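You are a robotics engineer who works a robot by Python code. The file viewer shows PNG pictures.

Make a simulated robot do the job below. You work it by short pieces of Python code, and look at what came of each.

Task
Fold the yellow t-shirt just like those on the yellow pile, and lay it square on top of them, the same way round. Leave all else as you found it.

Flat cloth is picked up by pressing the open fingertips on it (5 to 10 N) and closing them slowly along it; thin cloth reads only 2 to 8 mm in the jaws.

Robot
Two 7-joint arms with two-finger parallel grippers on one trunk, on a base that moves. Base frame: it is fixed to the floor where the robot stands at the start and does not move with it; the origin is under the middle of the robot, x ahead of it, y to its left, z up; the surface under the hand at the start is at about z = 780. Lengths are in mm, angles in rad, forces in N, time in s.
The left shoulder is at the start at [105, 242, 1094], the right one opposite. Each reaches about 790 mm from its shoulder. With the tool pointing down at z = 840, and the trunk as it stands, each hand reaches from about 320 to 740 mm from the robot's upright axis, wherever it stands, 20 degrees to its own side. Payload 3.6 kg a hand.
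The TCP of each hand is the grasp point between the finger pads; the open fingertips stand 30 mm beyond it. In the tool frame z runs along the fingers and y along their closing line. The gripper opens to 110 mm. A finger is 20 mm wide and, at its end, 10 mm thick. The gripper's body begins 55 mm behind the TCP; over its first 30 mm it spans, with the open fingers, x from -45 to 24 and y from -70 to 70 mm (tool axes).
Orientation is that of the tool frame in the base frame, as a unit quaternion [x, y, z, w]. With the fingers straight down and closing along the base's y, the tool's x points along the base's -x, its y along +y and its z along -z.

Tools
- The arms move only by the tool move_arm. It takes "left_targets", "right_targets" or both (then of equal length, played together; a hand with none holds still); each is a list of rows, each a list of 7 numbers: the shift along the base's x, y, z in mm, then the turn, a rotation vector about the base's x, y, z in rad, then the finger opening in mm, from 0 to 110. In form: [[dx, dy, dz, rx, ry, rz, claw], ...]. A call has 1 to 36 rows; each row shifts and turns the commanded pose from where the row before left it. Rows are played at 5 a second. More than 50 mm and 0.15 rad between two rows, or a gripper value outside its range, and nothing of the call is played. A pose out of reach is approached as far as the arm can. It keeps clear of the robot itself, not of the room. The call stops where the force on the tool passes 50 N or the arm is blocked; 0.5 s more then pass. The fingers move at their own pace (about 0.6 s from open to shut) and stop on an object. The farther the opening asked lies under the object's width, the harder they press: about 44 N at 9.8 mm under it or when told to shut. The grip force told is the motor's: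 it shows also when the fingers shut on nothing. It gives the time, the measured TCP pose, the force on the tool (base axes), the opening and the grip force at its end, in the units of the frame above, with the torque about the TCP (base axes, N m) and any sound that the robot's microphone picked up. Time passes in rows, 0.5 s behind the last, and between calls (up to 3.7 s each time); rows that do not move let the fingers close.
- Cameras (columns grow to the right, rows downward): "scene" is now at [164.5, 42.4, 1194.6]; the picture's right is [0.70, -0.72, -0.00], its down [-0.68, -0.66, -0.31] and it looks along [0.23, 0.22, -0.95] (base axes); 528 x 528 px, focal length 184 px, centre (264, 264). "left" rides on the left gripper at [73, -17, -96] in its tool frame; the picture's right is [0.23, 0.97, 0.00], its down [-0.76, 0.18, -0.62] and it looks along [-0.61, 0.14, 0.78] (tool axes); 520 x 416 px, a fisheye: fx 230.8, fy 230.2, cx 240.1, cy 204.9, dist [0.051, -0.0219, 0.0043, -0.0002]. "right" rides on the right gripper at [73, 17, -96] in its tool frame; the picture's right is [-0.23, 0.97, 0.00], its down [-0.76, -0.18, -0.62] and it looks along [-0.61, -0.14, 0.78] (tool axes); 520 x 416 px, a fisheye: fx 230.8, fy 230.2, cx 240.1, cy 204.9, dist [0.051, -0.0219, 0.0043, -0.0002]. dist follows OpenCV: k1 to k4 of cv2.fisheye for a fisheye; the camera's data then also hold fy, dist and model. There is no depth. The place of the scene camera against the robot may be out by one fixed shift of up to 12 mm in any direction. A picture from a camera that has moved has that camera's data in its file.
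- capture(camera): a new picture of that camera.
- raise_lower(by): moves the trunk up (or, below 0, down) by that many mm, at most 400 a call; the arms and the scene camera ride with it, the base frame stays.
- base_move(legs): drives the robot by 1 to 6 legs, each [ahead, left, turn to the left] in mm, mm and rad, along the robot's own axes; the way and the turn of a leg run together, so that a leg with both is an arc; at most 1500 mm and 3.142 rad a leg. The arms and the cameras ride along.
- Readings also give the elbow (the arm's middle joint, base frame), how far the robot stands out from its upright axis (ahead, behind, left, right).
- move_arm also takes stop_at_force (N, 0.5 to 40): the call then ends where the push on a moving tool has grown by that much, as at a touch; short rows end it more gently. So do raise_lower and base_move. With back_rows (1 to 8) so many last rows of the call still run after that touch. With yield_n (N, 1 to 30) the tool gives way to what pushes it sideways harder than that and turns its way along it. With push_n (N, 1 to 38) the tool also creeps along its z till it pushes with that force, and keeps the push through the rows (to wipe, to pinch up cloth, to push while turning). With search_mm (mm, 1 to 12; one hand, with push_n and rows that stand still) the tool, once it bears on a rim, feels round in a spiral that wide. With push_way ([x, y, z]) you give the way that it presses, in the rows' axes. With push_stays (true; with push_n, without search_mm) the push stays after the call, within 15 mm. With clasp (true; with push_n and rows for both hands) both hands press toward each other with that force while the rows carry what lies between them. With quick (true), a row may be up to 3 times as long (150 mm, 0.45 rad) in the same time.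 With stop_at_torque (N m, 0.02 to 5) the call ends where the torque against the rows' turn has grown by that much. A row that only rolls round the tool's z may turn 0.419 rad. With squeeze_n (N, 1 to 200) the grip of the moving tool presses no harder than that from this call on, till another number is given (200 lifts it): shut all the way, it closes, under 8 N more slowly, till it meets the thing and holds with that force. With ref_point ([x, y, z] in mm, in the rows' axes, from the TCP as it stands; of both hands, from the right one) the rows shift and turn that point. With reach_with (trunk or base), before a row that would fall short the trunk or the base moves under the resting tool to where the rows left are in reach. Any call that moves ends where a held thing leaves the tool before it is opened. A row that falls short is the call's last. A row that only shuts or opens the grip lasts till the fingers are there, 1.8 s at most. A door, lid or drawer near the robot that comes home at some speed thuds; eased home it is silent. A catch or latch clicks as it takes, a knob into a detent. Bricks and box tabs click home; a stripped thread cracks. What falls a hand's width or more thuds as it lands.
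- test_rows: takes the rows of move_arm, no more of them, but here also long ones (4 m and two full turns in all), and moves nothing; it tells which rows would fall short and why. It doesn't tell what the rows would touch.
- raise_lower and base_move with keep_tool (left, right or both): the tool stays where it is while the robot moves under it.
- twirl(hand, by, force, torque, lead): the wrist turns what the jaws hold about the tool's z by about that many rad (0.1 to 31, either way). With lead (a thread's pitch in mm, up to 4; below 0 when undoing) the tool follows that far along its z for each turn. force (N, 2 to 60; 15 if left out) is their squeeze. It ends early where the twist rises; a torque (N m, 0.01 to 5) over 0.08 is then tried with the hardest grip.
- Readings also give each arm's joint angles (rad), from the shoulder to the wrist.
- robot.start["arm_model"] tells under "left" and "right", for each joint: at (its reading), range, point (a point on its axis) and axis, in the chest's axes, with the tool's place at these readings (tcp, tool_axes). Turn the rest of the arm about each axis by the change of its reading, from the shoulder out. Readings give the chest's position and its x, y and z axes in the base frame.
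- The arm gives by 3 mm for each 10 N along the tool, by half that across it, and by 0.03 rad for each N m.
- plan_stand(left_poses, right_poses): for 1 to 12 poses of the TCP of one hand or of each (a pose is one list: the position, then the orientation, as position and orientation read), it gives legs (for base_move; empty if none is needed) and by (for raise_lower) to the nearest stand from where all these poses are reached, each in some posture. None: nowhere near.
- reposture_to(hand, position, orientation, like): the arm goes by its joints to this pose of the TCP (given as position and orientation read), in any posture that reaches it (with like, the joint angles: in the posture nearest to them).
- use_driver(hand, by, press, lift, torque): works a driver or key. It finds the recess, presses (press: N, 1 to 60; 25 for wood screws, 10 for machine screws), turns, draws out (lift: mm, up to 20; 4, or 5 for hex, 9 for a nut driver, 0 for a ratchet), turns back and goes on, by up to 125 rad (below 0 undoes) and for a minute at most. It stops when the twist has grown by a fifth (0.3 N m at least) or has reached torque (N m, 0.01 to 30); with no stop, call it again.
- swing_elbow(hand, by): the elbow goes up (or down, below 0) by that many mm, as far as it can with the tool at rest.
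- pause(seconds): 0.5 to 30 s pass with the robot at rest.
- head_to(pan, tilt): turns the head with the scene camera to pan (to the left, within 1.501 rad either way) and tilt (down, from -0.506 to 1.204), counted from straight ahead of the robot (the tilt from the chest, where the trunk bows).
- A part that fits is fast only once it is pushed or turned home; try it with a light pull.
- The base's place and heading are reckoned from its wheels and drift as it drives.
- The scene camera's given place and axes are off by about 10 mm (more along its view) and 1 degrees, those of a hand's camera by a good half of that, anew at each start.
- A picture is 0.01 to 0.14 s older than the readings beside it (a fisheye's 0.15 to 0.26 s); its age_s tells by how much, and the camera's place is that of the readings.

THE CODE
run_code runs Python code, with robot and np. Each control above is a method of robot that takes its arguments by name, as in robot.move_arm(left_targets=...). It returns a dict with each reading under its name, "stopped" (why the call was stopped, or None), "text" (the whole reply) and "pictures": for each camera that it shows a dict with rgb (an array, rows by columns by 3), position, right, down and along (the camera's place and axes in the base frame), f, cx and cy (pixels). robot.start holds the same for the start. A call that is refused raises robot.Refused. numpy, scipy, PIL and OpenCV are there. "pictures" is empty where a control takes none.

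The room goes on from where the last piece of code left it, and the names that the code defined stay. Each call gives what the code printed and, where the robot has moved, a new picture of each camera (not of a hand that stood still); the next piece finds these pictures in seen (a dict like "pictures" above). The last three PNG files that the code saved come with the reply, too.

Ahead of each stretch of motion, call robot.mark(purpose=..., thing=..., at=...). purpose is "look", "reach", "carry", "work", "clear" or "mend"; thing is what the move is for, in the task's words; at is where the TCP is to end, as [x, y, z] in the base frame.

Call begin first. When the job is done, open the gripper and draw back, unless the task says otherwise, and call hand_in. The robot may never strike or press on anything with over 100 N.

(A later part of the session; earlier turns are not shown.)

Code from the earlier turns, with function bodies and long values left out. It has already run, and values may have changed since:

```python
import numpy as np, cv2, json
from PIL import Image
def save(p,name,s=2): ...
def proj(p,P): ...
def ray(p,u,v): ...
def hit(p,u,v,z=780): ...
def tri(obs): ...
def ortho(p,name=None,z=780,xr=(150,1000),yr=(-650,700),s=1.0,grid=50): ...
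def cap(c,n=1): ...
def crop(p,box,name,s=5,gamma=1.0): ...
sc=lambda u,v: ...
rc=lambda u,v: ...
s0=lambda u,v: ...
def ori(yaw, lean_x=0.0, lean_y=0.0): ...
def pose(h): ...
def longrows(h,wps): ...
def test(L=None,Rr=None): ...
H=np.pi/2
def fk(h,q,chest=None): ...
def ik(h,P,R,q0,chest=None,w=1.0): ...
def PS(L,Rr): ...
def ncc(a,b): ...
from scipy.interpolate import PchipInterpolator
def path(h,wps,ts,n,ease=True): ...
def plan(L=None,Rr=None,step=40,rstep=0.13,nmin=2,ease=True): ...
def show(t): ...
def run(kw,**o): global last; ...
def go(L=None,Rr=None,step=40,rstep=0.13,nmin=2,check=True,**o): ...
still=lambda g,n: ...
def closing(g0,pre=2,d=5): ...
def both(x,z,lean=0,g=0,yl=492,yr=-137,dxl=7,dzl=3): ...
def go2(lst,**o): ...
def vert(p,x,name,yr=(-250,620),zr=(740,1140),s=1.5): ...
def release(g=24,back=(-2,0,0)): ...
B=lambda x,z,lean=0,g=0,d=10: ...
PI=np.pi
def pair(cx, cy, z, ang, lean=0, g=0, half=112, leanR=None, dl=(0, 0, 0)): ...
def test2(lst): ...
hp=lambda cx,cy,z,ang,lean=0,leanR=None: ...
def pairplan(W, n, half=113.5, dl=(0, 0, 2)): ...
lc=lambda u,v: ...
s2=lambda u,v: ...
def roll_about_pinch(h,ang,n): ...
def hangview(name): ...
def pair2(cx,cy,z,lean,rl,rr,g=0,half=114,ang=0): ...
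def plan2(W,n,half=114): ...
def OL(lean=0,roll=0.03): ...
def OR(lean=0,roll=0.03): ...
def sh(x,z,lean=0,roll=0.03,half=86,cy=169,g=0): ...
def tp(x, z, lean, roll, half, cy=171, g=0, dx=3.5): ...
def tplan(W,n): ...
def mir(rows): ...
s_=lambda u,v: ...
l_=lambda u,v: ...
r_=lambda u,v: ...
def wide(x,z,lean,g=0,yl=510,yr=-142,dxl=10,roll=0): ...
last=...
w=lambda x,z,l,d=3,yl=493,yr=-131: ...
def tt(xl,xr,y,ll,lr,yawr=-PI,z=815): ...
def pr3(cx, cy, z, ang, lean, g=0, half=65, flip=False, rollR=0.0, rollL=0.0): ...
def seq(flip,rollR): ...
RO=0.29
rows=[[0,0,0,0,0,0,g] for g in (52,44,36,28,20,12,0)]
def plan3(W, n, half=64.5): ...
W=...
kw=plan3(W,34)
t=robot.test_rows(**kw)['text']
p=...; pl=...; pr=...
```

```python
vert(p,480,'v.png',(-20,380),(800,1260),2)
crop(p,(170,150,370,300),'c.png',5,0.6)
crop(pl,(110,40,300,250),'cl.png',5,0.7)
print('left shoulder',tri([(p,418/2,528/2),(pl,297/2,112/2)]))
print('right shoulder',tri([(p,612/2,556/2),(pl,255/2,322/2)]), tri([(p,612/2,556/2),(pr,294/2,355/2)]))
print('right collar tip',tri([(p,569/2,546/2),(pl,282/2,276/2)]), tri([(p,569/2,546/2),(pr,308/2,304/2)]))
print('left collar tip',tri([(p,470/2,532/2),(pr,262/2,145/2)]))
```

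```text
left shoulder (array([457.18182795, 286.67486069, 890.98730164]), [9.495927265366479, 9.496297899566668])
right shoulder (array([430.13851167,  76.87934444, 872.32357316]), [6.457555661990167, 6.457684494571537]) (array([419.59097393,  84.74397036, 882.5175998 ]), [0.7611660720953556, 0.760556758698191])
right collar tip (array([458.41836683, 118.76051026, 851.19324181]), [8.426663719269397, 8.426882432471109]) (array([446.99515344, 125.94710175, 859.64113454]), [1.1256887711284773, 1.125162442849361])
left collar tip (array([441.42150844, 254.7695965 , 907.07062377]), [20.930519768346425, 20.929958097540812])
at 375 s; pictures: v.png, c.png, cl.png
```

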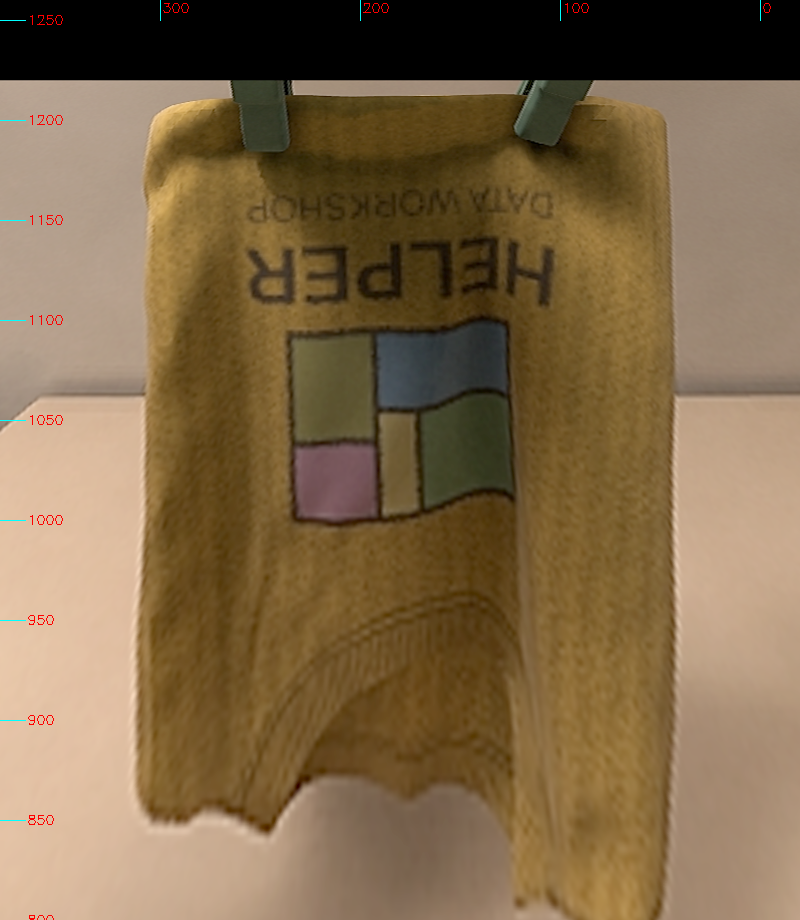

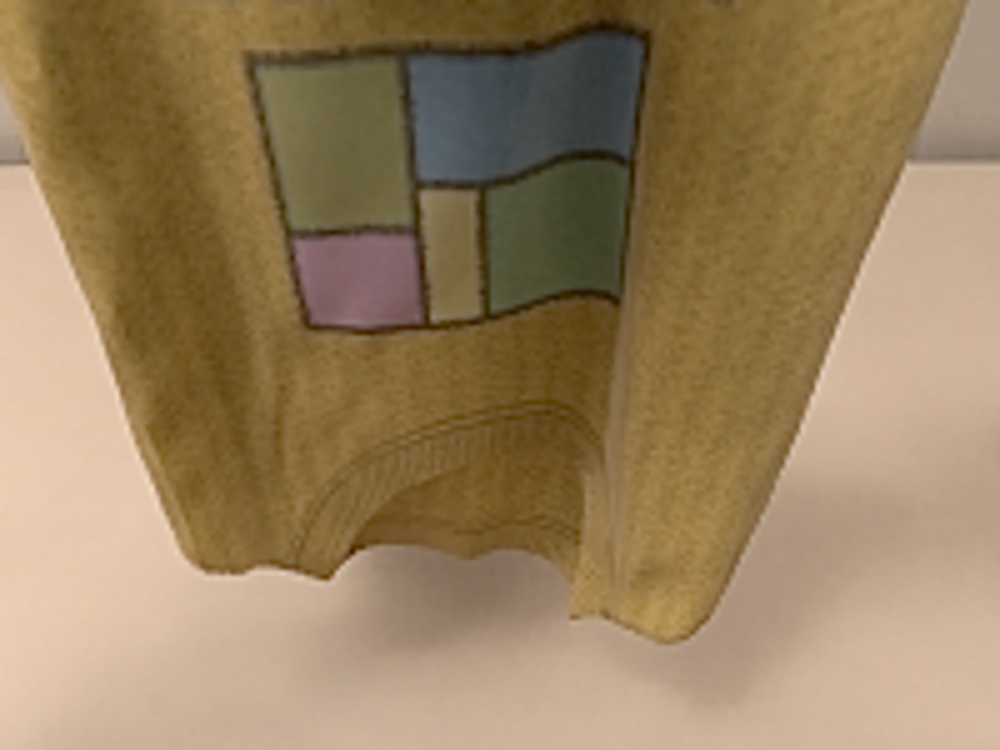

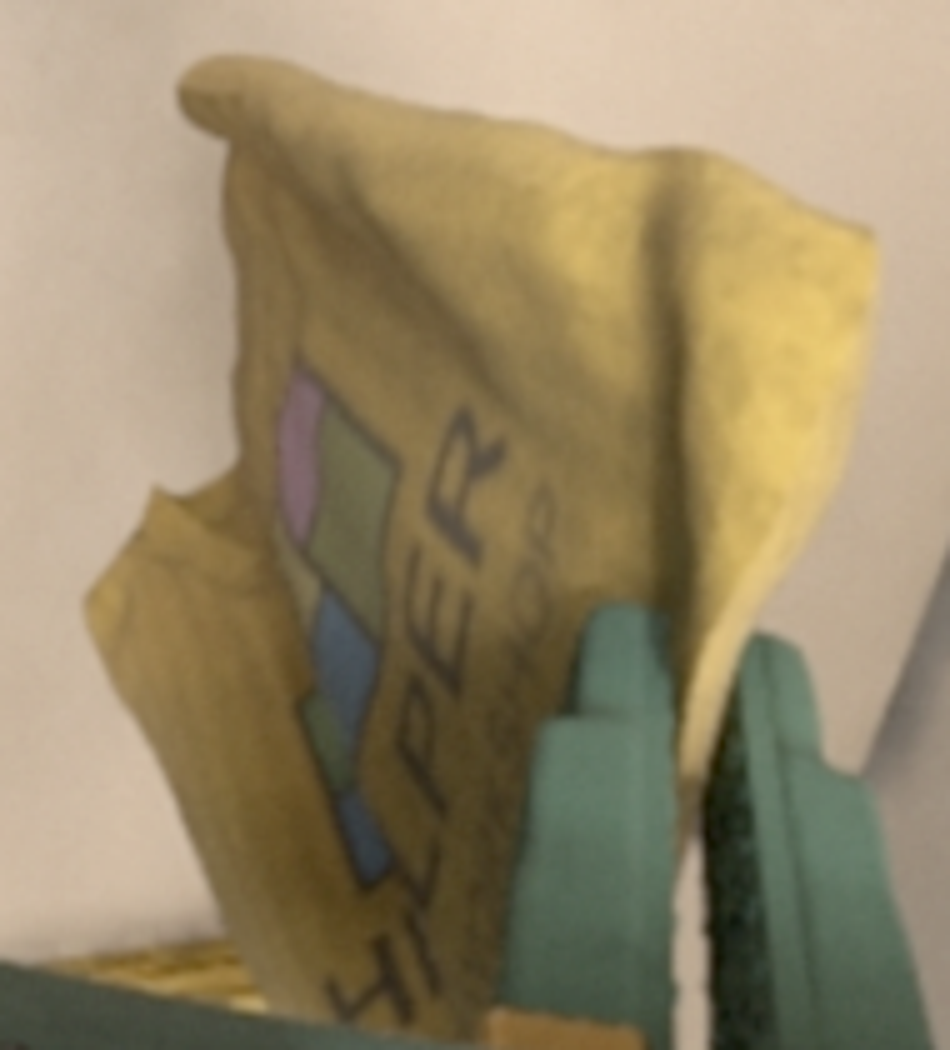

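```python
def tsweep(x0,l0,x1,l1,z0=1200,z1=880,cy=178):
    S=[pr3(480+(x0-480)*0.5,cy,1228,H,(-0.45+l0)/2,half=64.5,rollR=RO),pr3(x0,cy,1228,H,l0,half=64.5,rollR=RO)]
    for f in (0,0.25,0.5,0.75,1):
        S.append(pr3(x0+(x1-x0)*f,cy,z0+(z1-z0)*f,H,l0+(l1-l0)*f,half=64.5,rollR=RO))
    return test2(S)
for x0,l0,x1,l1 in [(330,-0.45,650,0),(330,-0.2,650,0),(330,0,650,0),(380,-0.45,650,0.05),(420,-0.45,650,0.1),(420,-0.3,630,0.15),(450,-0.3,620,0.2),(480,-0.2,610,0.25),(480,0,600,0.3)]:
    print(x0,l0,x1,l1,tsweep(x0,l0,x1,l1)[:520].replace('with reach_with the robot looks for a place from which the rows are in reach','')); print()
```

```text
330 -0.45 650 0 left hand would fall short: row 2 (row 2: joint 1, 5 at its end (1 is at the shoulder); short by 24.0 mm and 0.0 rad; another posture of the arm reaches the last pose; )

330 -0.2 650 0 left hand would fall short: row 1, 2, 3, 4 (row 1: joint 5 at its end (1 is at the shoulder); short by 9.0 mm and 0.017 rad; another posture of the arm reaches the last pose; )

330 0 650 0 left hand would fall short: row 1, 2, 3, 4 (row 1: joint 5 at its end (1 is at the shoulder); short by 29.0 mm and 0.087 rad; another posture of the arm reaches the last pose; )

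380 -0.45 650 0.05 every row is in reach

420 -0.45 650 0.1 every row is in reach

420 -0.3 630 0.15 left hand would fall short: row 2 (row 2: joint 5 at its end (1 is at the shoulder); short by 8.0 mm and 0.017 rad; another posture of the arm reaches the last pose; )

450 -0.3 620 0.2 every row is in reach

480 -0.2 610 0.25 left hand would fall short: row 2 (row 2: joint 5 at its end (1 is at the shoulder); short by 1.0 mm and 0.052 rad; another posture of the arm reaches the last pose; )

480 0 600 0.3 left hand would fall short: row 2, 3, 4 (row 2: joint 5 at its end (1 is at the shoulder); short by 2.0 mm and 0.244 rad; another posture of the arm reaches the last pose; )
at 375 s; pictures: scene
```

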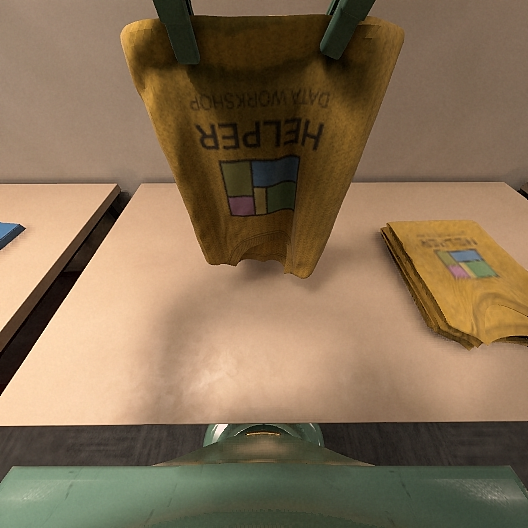

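```python
print([l for l in last['text'].split('\n') if 'elbow' in l or 'stands' in l])
robot.mark(purpose='carry',thing='yellow t-shirt, to the yellow pile',at=[465,-280,1224])
last=robot.base_move(legs=[[-11,-524,0.008]]); show(last); print(last['robot x, y, heading'])
p=cap('scene',3); save(p,'s.png',2)
pl=cap('left',2); pr=cap('right',2); save(pl,'l.png',2); save(pr,'r.png',2)
```

```text
['left_elbow: [308.9, 509.0, 1322.1]', 'right_elbow: [334.9, -202.0, 1267.0]', 'stands out: [500.0, 280.0, 400.0, 450.0]']
t 378.9 stopped: None
left [469.7, -279.9, 1223.8] F [-0.7, -1.9, -1.2] open 6.7 grip 15.1 q [2.684, 0.393, -1.644, 1.658, 2.63, -1.995, 0.354]
right [473.1, -416.8, 1222.9] F [-0.3, 1.2, -0.2] open 6.7 grip 14.7 q [2.447, 0.536, -1.367, 1.754, -1.874, 1.892, -0.904]
[-3.0, -352.2, -0.003]
at 380 s; pictures: scene, right, left, s.png, l.png, r.png
```

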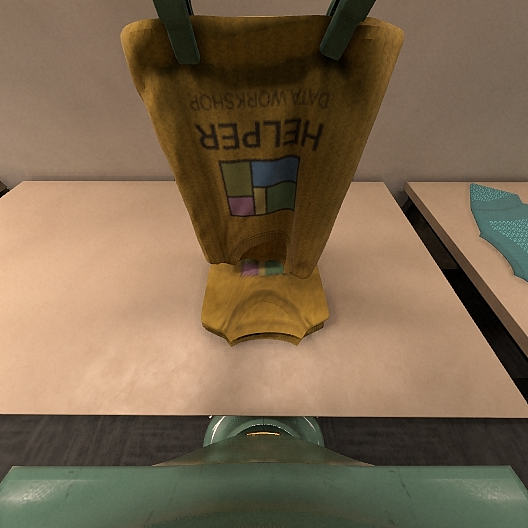

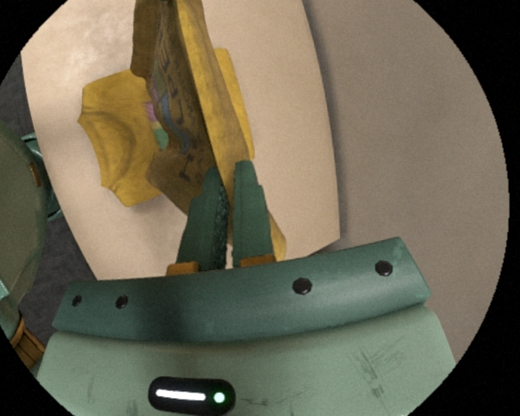

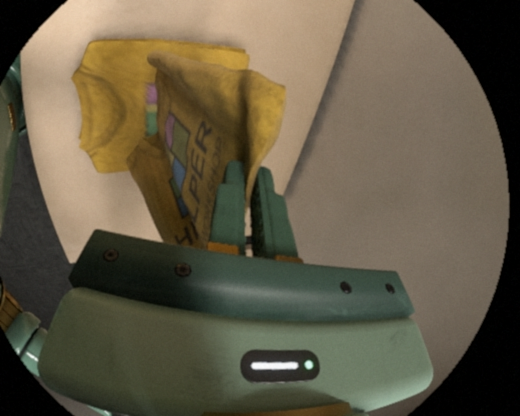

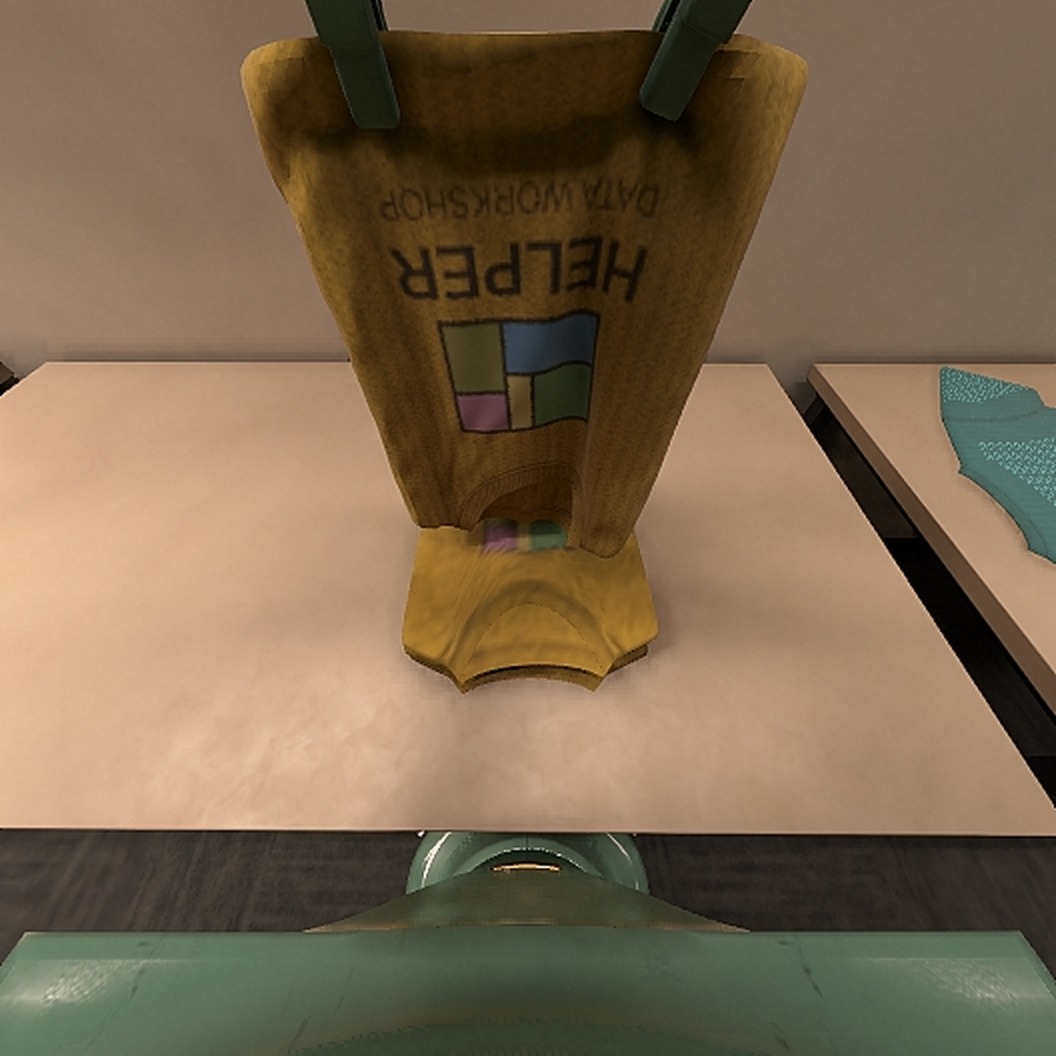

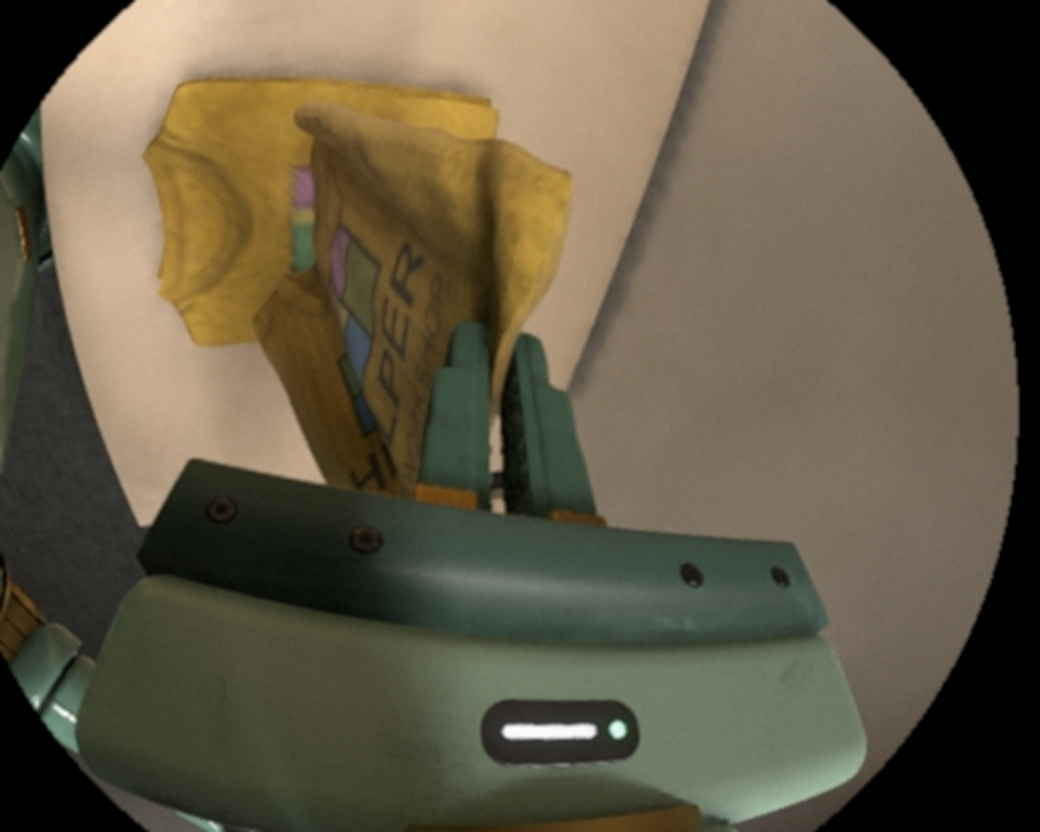

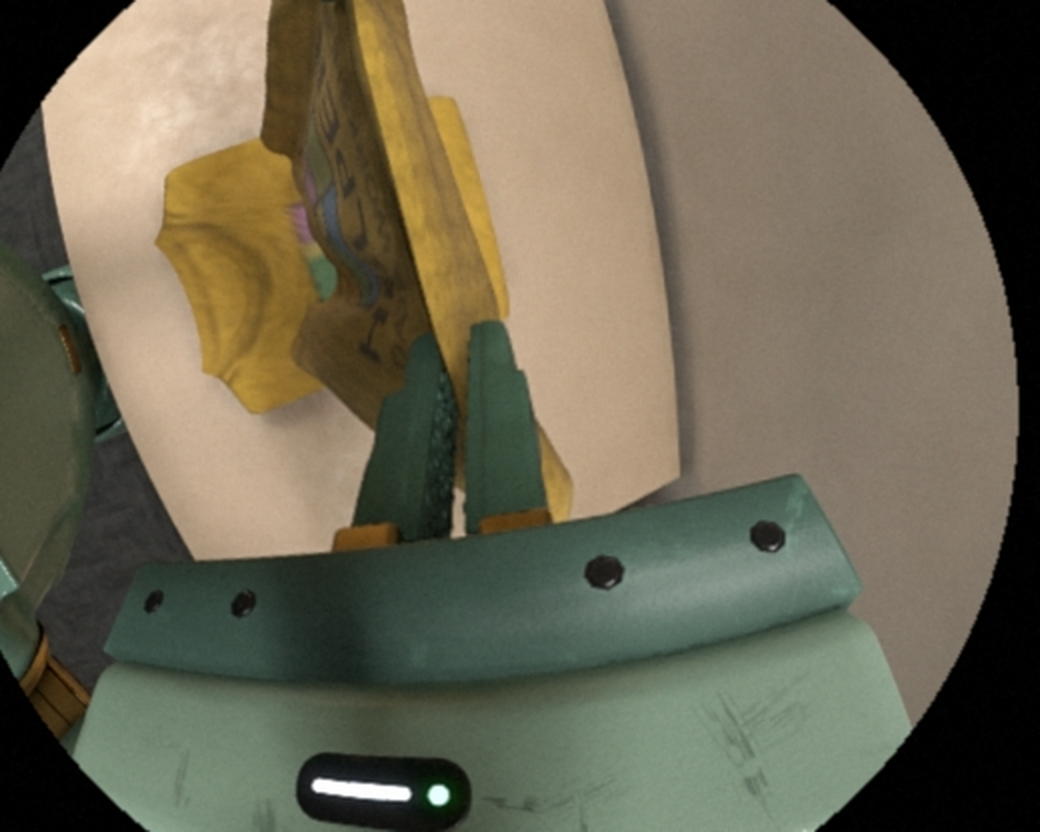

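```python
P0=dict(scene=p,left=pl,right=pr)
ims=[ortho(q,None,z=826,xr=(230,730),yr=(-550,-150),s=2) for q in (p,pl,pr)]
Image.fromarray(ims[0]).save('o.png'); Image.fromarray(ims[1]).save('ol.png'); Image.fromarray(ims[2]).save('or.png')
print(p['position'])
print('pile L collar tip',tri([(p,449/2,673/2),(pl,145/2,156/2),(pr,155/2,242/2)]))
print('pile R collar tip',tri([(p,606/2,676/2),(pl,160/2,293/2),(pr,203/2,371/2)]))
print('pile R shoulder',tri([(p,658/2,638/2),(pr,254/2,413/2)]))
print('pile far L',tri([(pl,497/2,108/2),(pr,455/2,98/2)]))
```

```text
[ 208.1 -349.2 1217. ]
pile L collar tip (array([ 308.18113675, -282.57044017,  839.26753443]), [12.81274199678166, 11.877267589751723, 6.833202479842866])
pile R collar tip (array([ 310.5887272 , -433.75220576,  816.84533956]), [6.197125546401927, 11.05915620928302, 5.407303856621543])
pile R shoulder (array([ 343.99787505, -492.43231825,  820.58649322]), [2.015879171430249, 2.0166854313485394])
pile far L (array([ 644.52309493, -217.0839818 ,  853.87982032]), [4.764602868567365, 4.764724325310003])
at 380 s; pictures: o.png, ol.png, or.png
```

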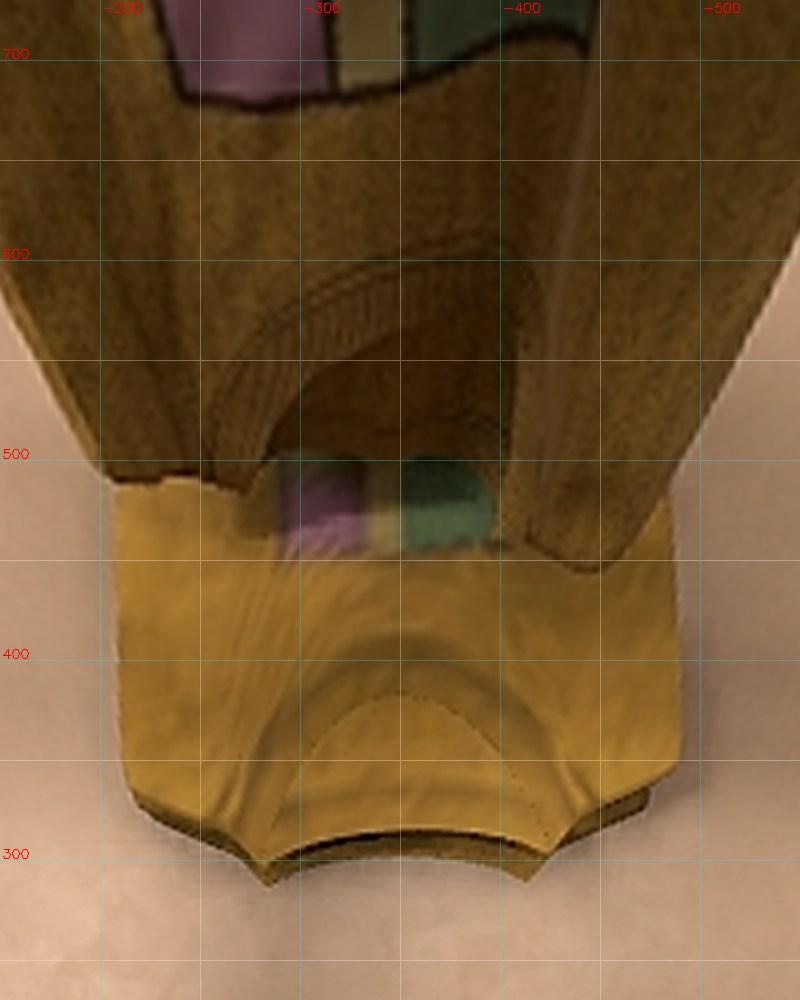

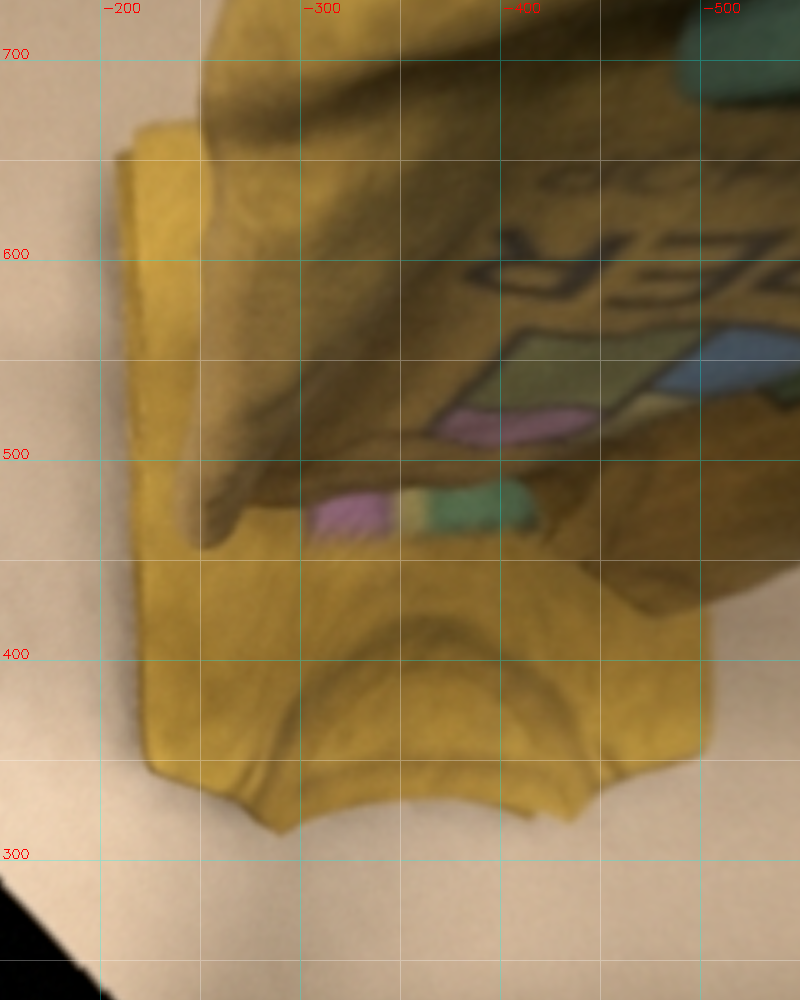

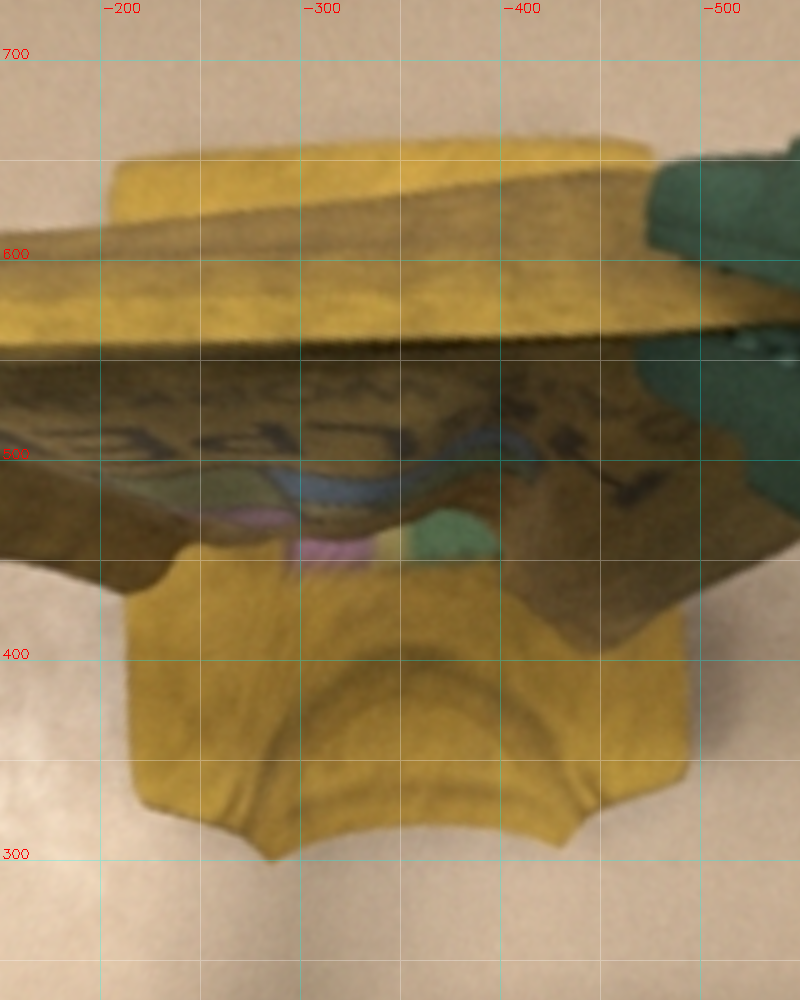

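```python
print(last['chest position'],last['chest axes'])
A=H+0.033
W1=[(470,-345,1223.5,H+0.005,-0.45,0,RO),(410,-349,1224,H+0.02,-0.47,0,RO),(350,-353,1216,A,-0.5,0,RO),(311,-355,1198,A,-0.5,0,RO)]
kw=plan3(W1,14)
t=robot.test_rows(**kw)['text']; print(t)
W2=[(311,-355,1198,A,-0.5,0,RO),(322,-354.6,1170,A,-0.48,0,RO),(420,-351,1075,A,-0.33,0,RO),(530,-347,975,A,-0.15,0,RO),(615,-344,902,A,0.0,0,RO),(646,-343,884,A,0.06,0,RO)]
S=[pr3(v[0],v[1],v[2],v[3],v[4],0,64.5,False,v[6],v[5]) for v in W1[1:]+W2[1:]]
print(test2(S))
print({k:np.round(v[0],2) for k,v in kw.items()})
```

```text
[84.8, -350.0, 1098.4] [[0.9711, 0.0022, -0.2386], [-0.0022, 1.0, 0.0003], [0.2386, 0.0002, 0.9711]]
every row is in reach
every row is in reach
{'left_targets': array([-7.2 , -1.07, -0.14, -0.  , -0.01,  0.  ,  0.  ]), 'right_targets': array([-9.21, -0.31, -0.18,  0.  , -0.  ,  0.  ,  0.  ])}
at 380 s; pictures: scene
```

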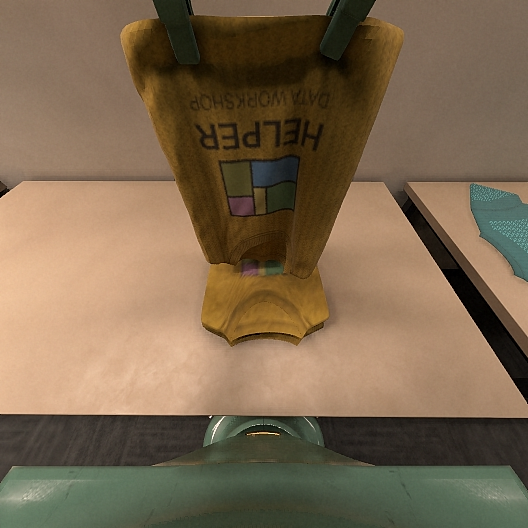

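```python
for nm,q in (('l',pl),('r',pr)):
    im=np.asarray(q['rgb']).astype(np.uint8).copy(); im=(255*(im/255.)**0.6).astype(np.uint8); im=cv2.resize(im,None,fx=2,fy=2,interpolation=cv2.INTER_CUBIC)
    for X,c in (([208,-349,1217],(255,0,0)),([240,-349,1217],(0,0,255)),([240,-349,1280],(0,255,255)),([200,-349,1100],(255,0,255)),([240,-349,1000],(0,255,0))):
        uv=proj(q,np.array(X,float)); print(nm,X,uv)
        cv2.circle(im,(int(uv[0]*2),int(uv[1]*2)),6,c,2)
    Image.fromarray(im).save(nm+'.png'); print(q['position'])
for x in (290,270,250,230):
    print(x,test2([pr3(400,-350,1224,A,-0.47,half=64.5,rollR=RO),pr3(x,-355,1190,A,-0.5,half=64.5,rollR=RO)])[:330])
```

```text
l [208, -349, 1217] [-10000. -10000.]
l [240, -349, 1217] [-62.02143431 301.40766298]
l [240, -349, 1280] [-10000. -10000.]
l [200, -349, 1100] [-49.37936943 205.05256162]
l [240, -349, 1000] [  4.20079253 153.75351003]
[ 413.3 -206.7 1303.2]
r [208, -349, 1217] [-10000. -10000.]
r [240, -349, 1217] [-10000. -10000.]
r [240, -349, 1280] [-10000. -10000.]
r [200, -349, 1100] [-40.05635141 198.00039358]
r [240, -349, 1000] [ 20.92988561 171.31567454]
[ 439.1 -374.5 1330.9]
290 left hand would fall short: row 2 (row 2: the arm would meet the robot's body; short by 16.0 mm and 0.0 rad; the last pose is in reach with the trunk moved by 100.0 mm; with reach_with the robot looks for a place from which the rows are in reach)
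270 left hand would fall short: row 2 (row 2: the arm would meet the robot's body; short by 38.0 mm and 0.0 rad; the last pose is in reach with the trunk moved by 150.0 mm; with reach_with the robot looks for a place from which the rows are in reach)
250 left hand would fall short: row 2 (row 2: the arm would meet the robot's body; short by 60.0 mm and 0.0 rad; the last pose is in reach with the trunk moved by 550.0 mm; with reach_with the robot looks for a place from which the rows are in reach)
230 left hand would fall short: row 2 (row 2: the arm would meet the robot's body; short by 81.0 mm and 0.0 rad; no clear posture reaches the last pose from here; it does with the base -100.0 mm ahead and 0.0 to the left; with reach_with the robot looks for a place from which the rows are in reach)
right hand would fall short: row 2
at 380 s; pictures: scene, l.png, r.png
```

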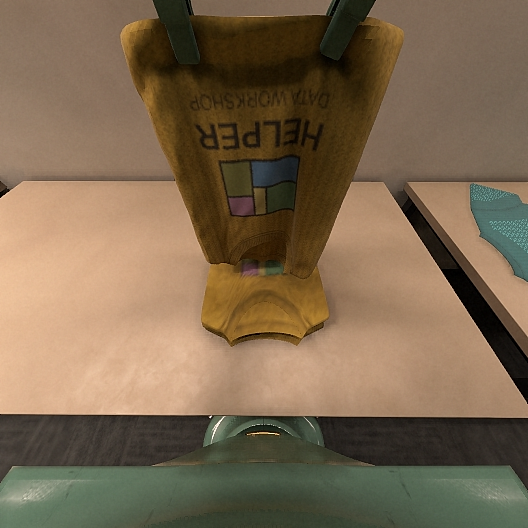

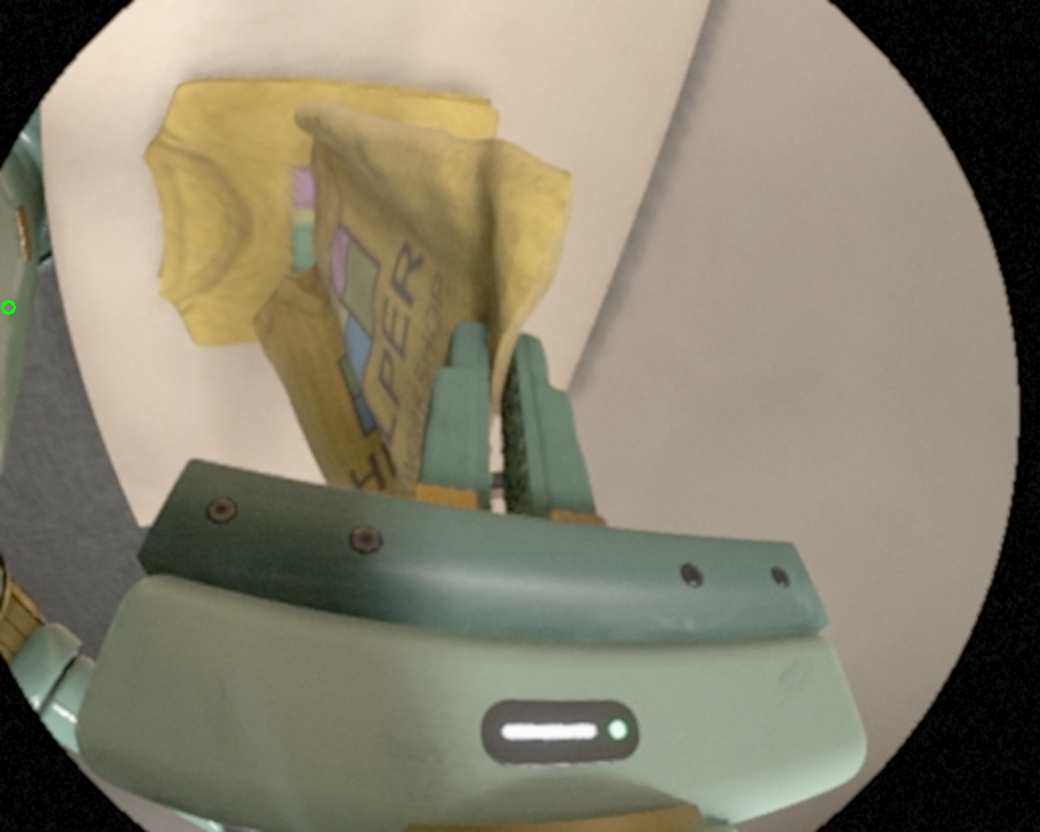

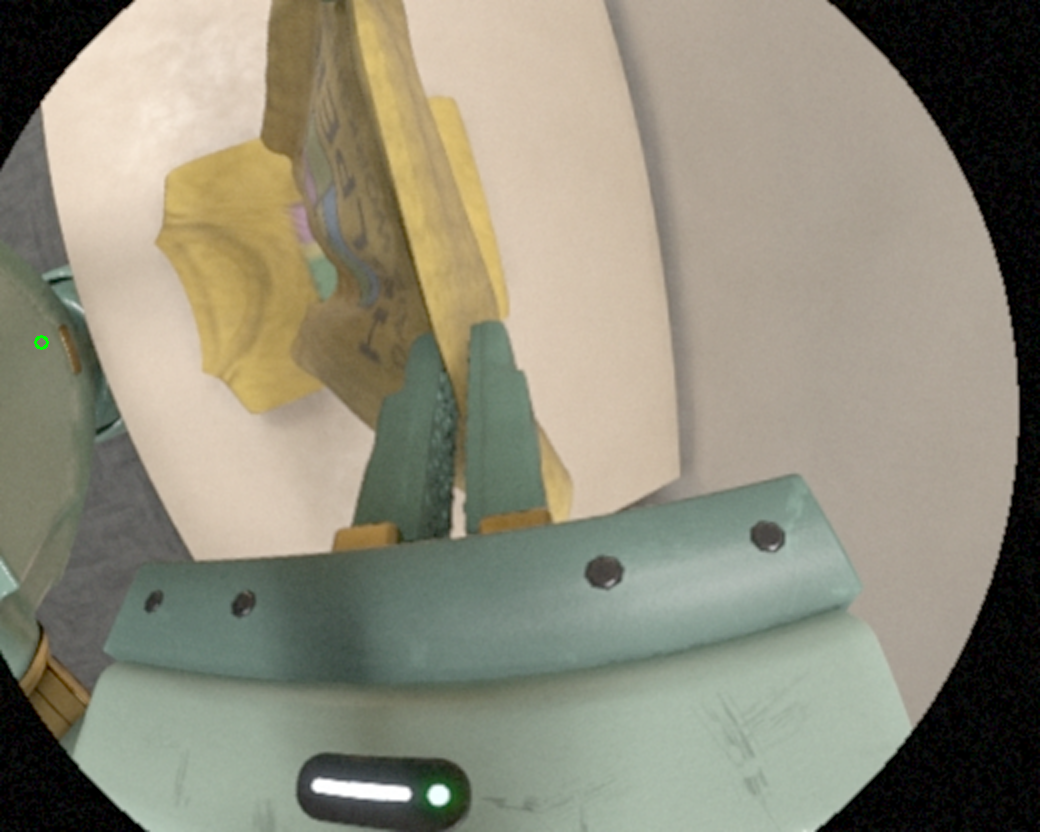

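```python
def okk(S): return 'every row' in test2(S)
P3=lambda x,z,l,y=-350: pr3(x,y,z,A,l,half=64.5,rollR=RO)
for l in (0.15,0.05,0,-0.1,-0.2):
    best=None
    for x in range(630,730,6):
        if okk([P3(520,1050,-0.3),P3(600,930,l),P3(x,884,l,-343)]): best=x
        else: break
    print('far',l,best)
for z,l in ((1198,-0.45),(1198,-0.35),(1198,-0.25),(1177,-0.45),(1177,-0.35),(1177,-0.25),(1177,-0.15),(1150,-0.25),(1150,-0.1)):
    best=None; why=''
    for x in range(380,250,-8):
        t=test2([P3(420,1215,-0.45),P3(x,z,l,-354)])
        if 'every row' in t: best=x
        else: why=t[:110]; break
    print('near',z,l,best,why)
```

```text
far 0.15 654
far 0.05 672
far 0 684
far -0.1 702
far -0.2 720
near 1198 -0.45 308 left hand would fall short: row 2 (row 2: joint 1, 5 at its end (1 is at the shoulder); short by 11.0 mm and 0
near 1198 -0.35 348 left hand would fall short: row 2 (row 2: joint 5 at its end (1 is at the shoulder); short by 10.0 mm and 0.01
near 1198 -0.25 None left hand would fall short: row 2 (row 2: joint 5 at its end (1 is at the shoulder); short by 10.0 mm and 0.05
near 1177 -0.45 300 left hand would fall short: row 2 (row 2: the arm would meet the robot's body; short by 7.0 mm and 0.0 rad; th
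near 1177 -0.35 316 left hand would fall short: row 2 (row 2: joint 1, 5 at its end (1 is at the shoulder); short by 11.0 mm and 0
near 1177 -0.25 364 left hand would fall short: row 2 (row 2: joint 5 at its end (1 is at the shoulder); short by 9.0 mm and 0.017
near 1177 -0.15 None left hand would fall short: row 2 (row 2: joint 5 at its end (1 is at the shoulder); short by 18.0 mm and 0.10
near 1150 -0.25 316 left hand would fall short: row 2 (row 2: joint 5 at its end (1 is at the shoulder); short by 11.0 mm and 0.01
near 1150 -0.1 None left hand would fall short: row 2 (row 2: joint 5 at its end (1 is at the shoulder); short by 17.0 mm and 0.07
at 380 s; pictures: scene
```

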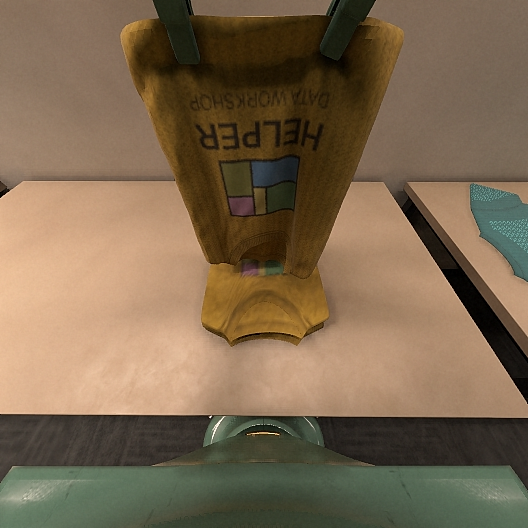

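```python
robot.mark(purpose='carry',thing='yellow t-shirt, collar over the neck end of the yellow pile',at=[308,-290,1203])
last=robot.base_move(legs=[[-36,0,0]]); show(last); print(last['robot x, y, heading'])
l0=pose('left')[0]; r0=pose('right')[0]
cx0=(l0[0]+r0[0])/2-1; cy0=(l0[1]+r0[1]+7)/2; z0=(l0[2]+r0[2])/2
W1=[(cx0,cy0,z0,H+0.01,-0.45,0,RO),(385,-350,1222,H+0.02,-0.45,0,RO),(335,-353.5,1214,A,-0.45,0,RO),(308,-355,1203,A,-0.45,0,RO)]
kw=plan3(W1,12)
t=robot.test_rows(**kw)['text']; print(t)
if 'every row' in t:
    run(kw)
    p=cap('scene',3); save(p,'s.png',2)
    pl=cap('left',2); pr=cap('right',2); save(pl,'l.png',2); save(pr,'r.png',2)
```

```text
t 381.0 stopped: None
left [431.5, -279.4, 1225.1] F [-1.1, -1.8, -1.5] open 6.7 grip 15.3 q [2.684, 0.393, -1.644, 1.658, 2.63, -1.995, 0.354]
right [434.8, -416.2, 1223.8] F [-0.6, 1.3, -0.2] open 6.7 grip 14.4 q [2.447, 0.536, -1.367, 1.752, -1.874, 1.892, -0.904]
[-38.2, -349.9, 0.003]
every row is in reach
t 384.5 stopped: None
left [307.6, -290.4, 1201.8] F [-0.3, -1.3, -1.7] open 6.7 grip 15.2 q [2.765, 0.424, -1.459, 2.018, 2.806, -2.039, 0.784]
right [312.3, -426.2, 1201.3] F [0.0, 1.0, -0.1] open 6.7 grip 15.4 q [2.48, 0.634, -1.18, 2.154, -1.749, 1.934, -0.6]
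  * left joints allow a turn about the tool's z of: [4.014, -1.222]
  * right joints allow a turn about the tool's z of: [4.014, -2.269]
at 386 s; pictures: scene, right, left, s.png, l.png, r.png
```

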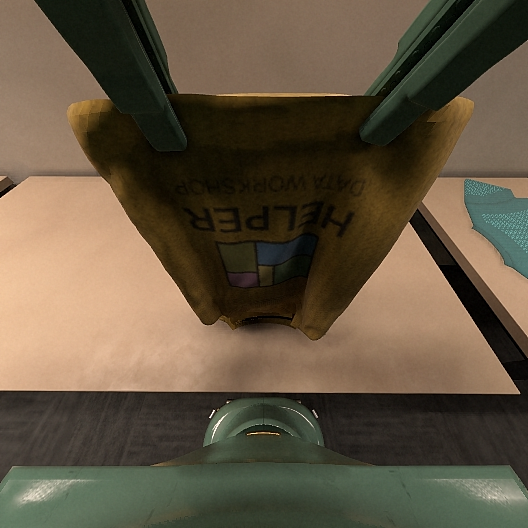

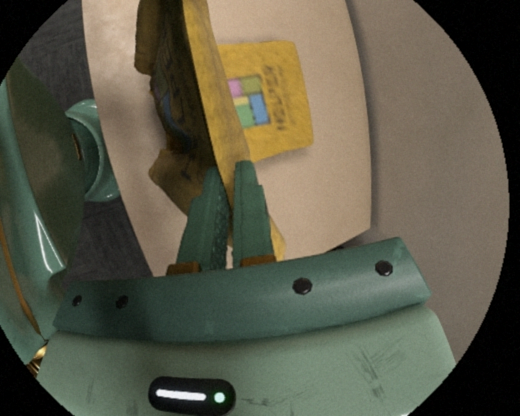

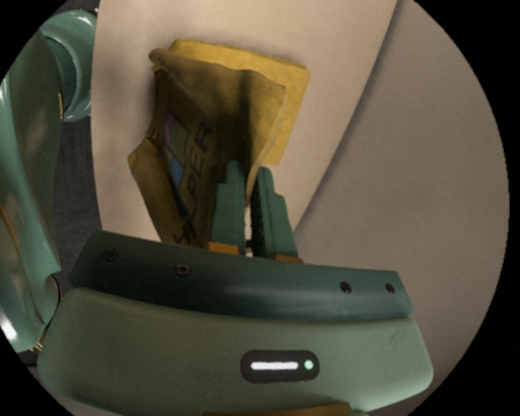

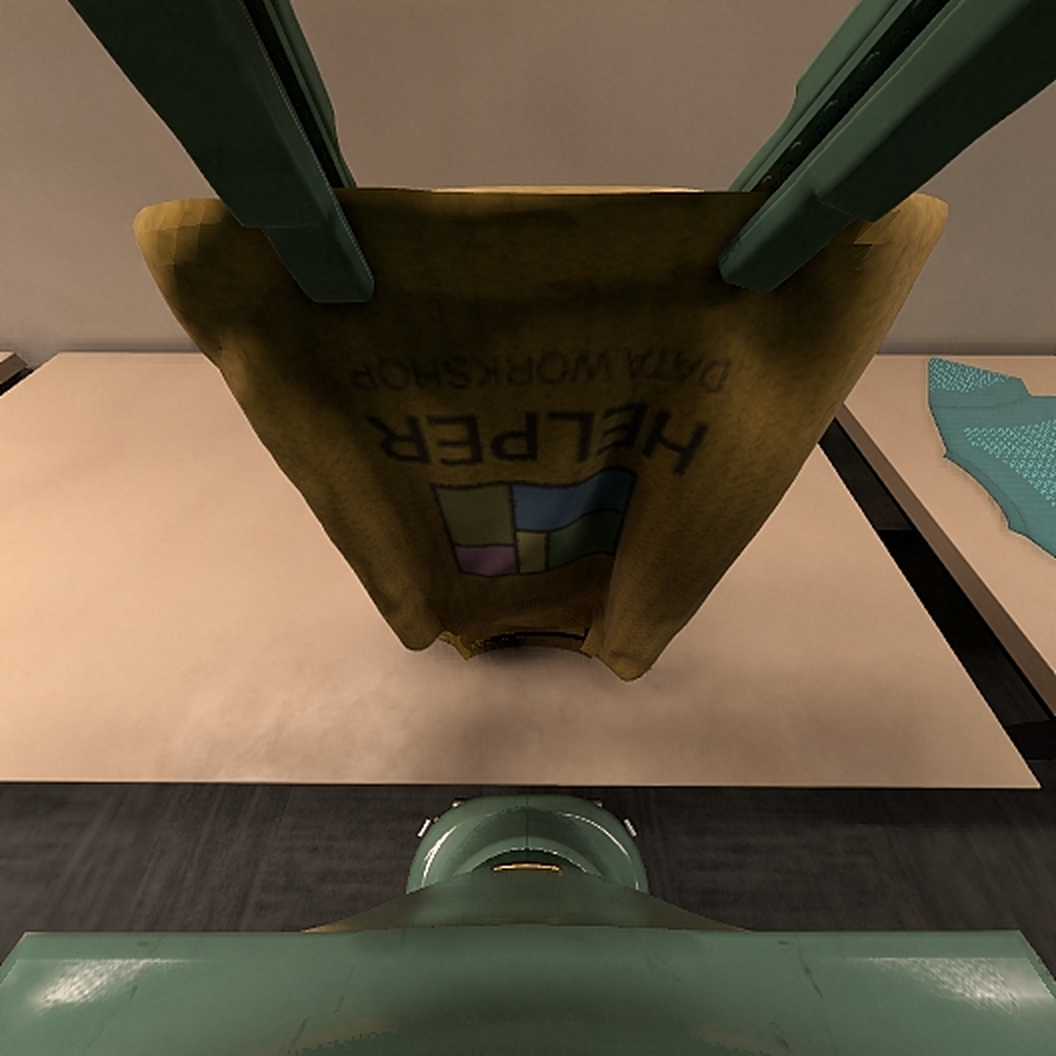

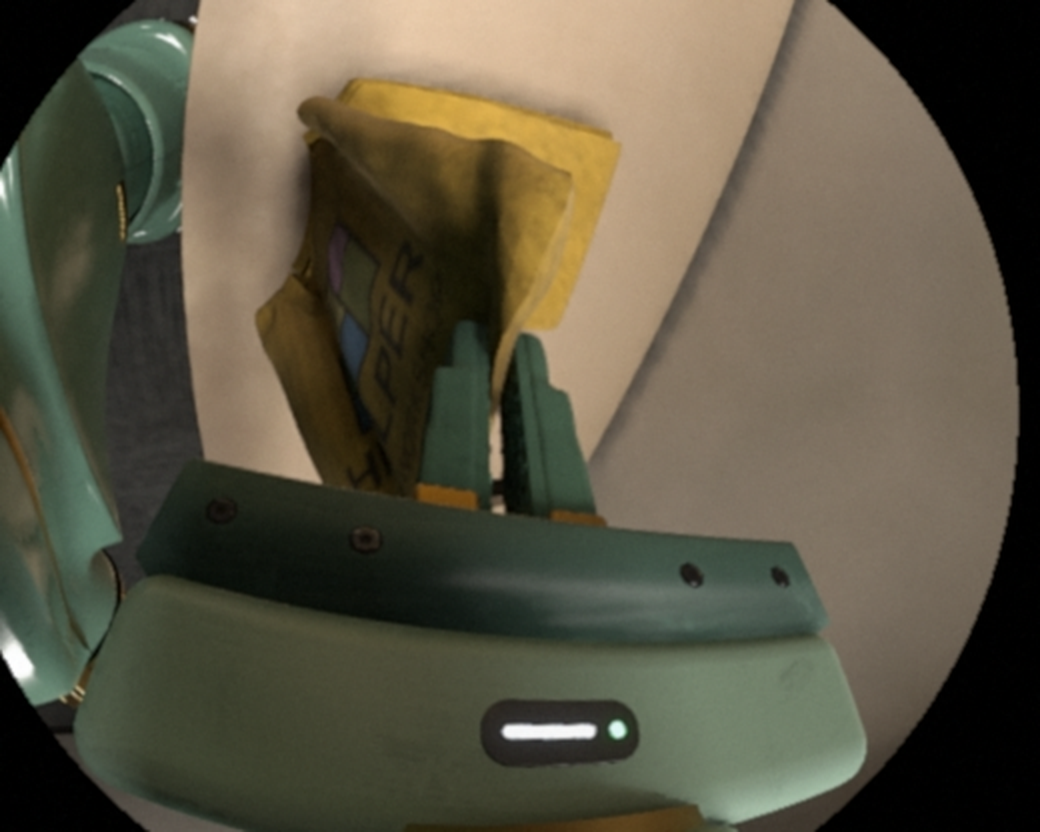

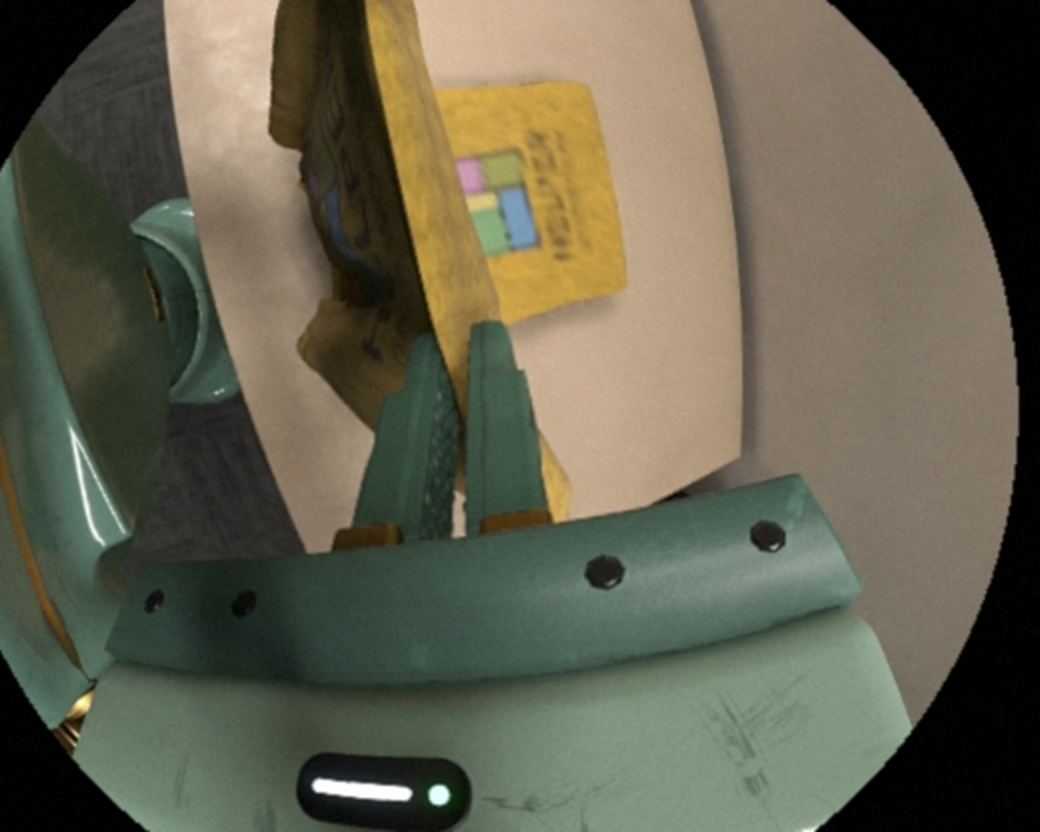

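```python
ims=[ortho(q,None,z=826,xr=(230,730),yr=(-550,-150),s=1.6) for q in (pl,pr)]
Image.fromarray(np.hstack(ims)).save('o.png')
crop(p,(180,270,350,360),'c.png',6,0.5)
print('table edge before',hit(P0['scene'],100,414.5,780),hit(P0['scene'],450,417,780))
print('table edge now',hit(p,100,391,780),hit(p,450,393.3,780))
print('right shoulder',tri([(p,632/2,681/2),(pr,298/2,348/2)]))
print('right collar tip',tri([(p,594/2,655/2),(pr,325/2,298/2)]))
print('left shoulder',tri([(p,415/2,650/2),(pl,300/2,110/2)]))
```

```text
table edge before [178.56206651 -47.35279087 780.        ] [ 177.32855575 -689.6135754   780.        ]
table edge now [177.98393394 -28.52239922 780.        ] [ 176.69019959 -710.56196427  780.        ]
right shoulder (array([ 254.80692643, -445.2692979 ,  858.04203791]), [0.3401635671822648, 0.3383787169950589])
right collar tip (array([ 290.49003385, -412.80617974,  825.8609244 ]), [5.612553294720691, 5.612791939767009])
left shoulder (array([ 284.17130642, -249.23216661,  879.18234827]), [8.569490433487193, 8.569716047826022])
at 386 s; pictures: o.png, c.png
```

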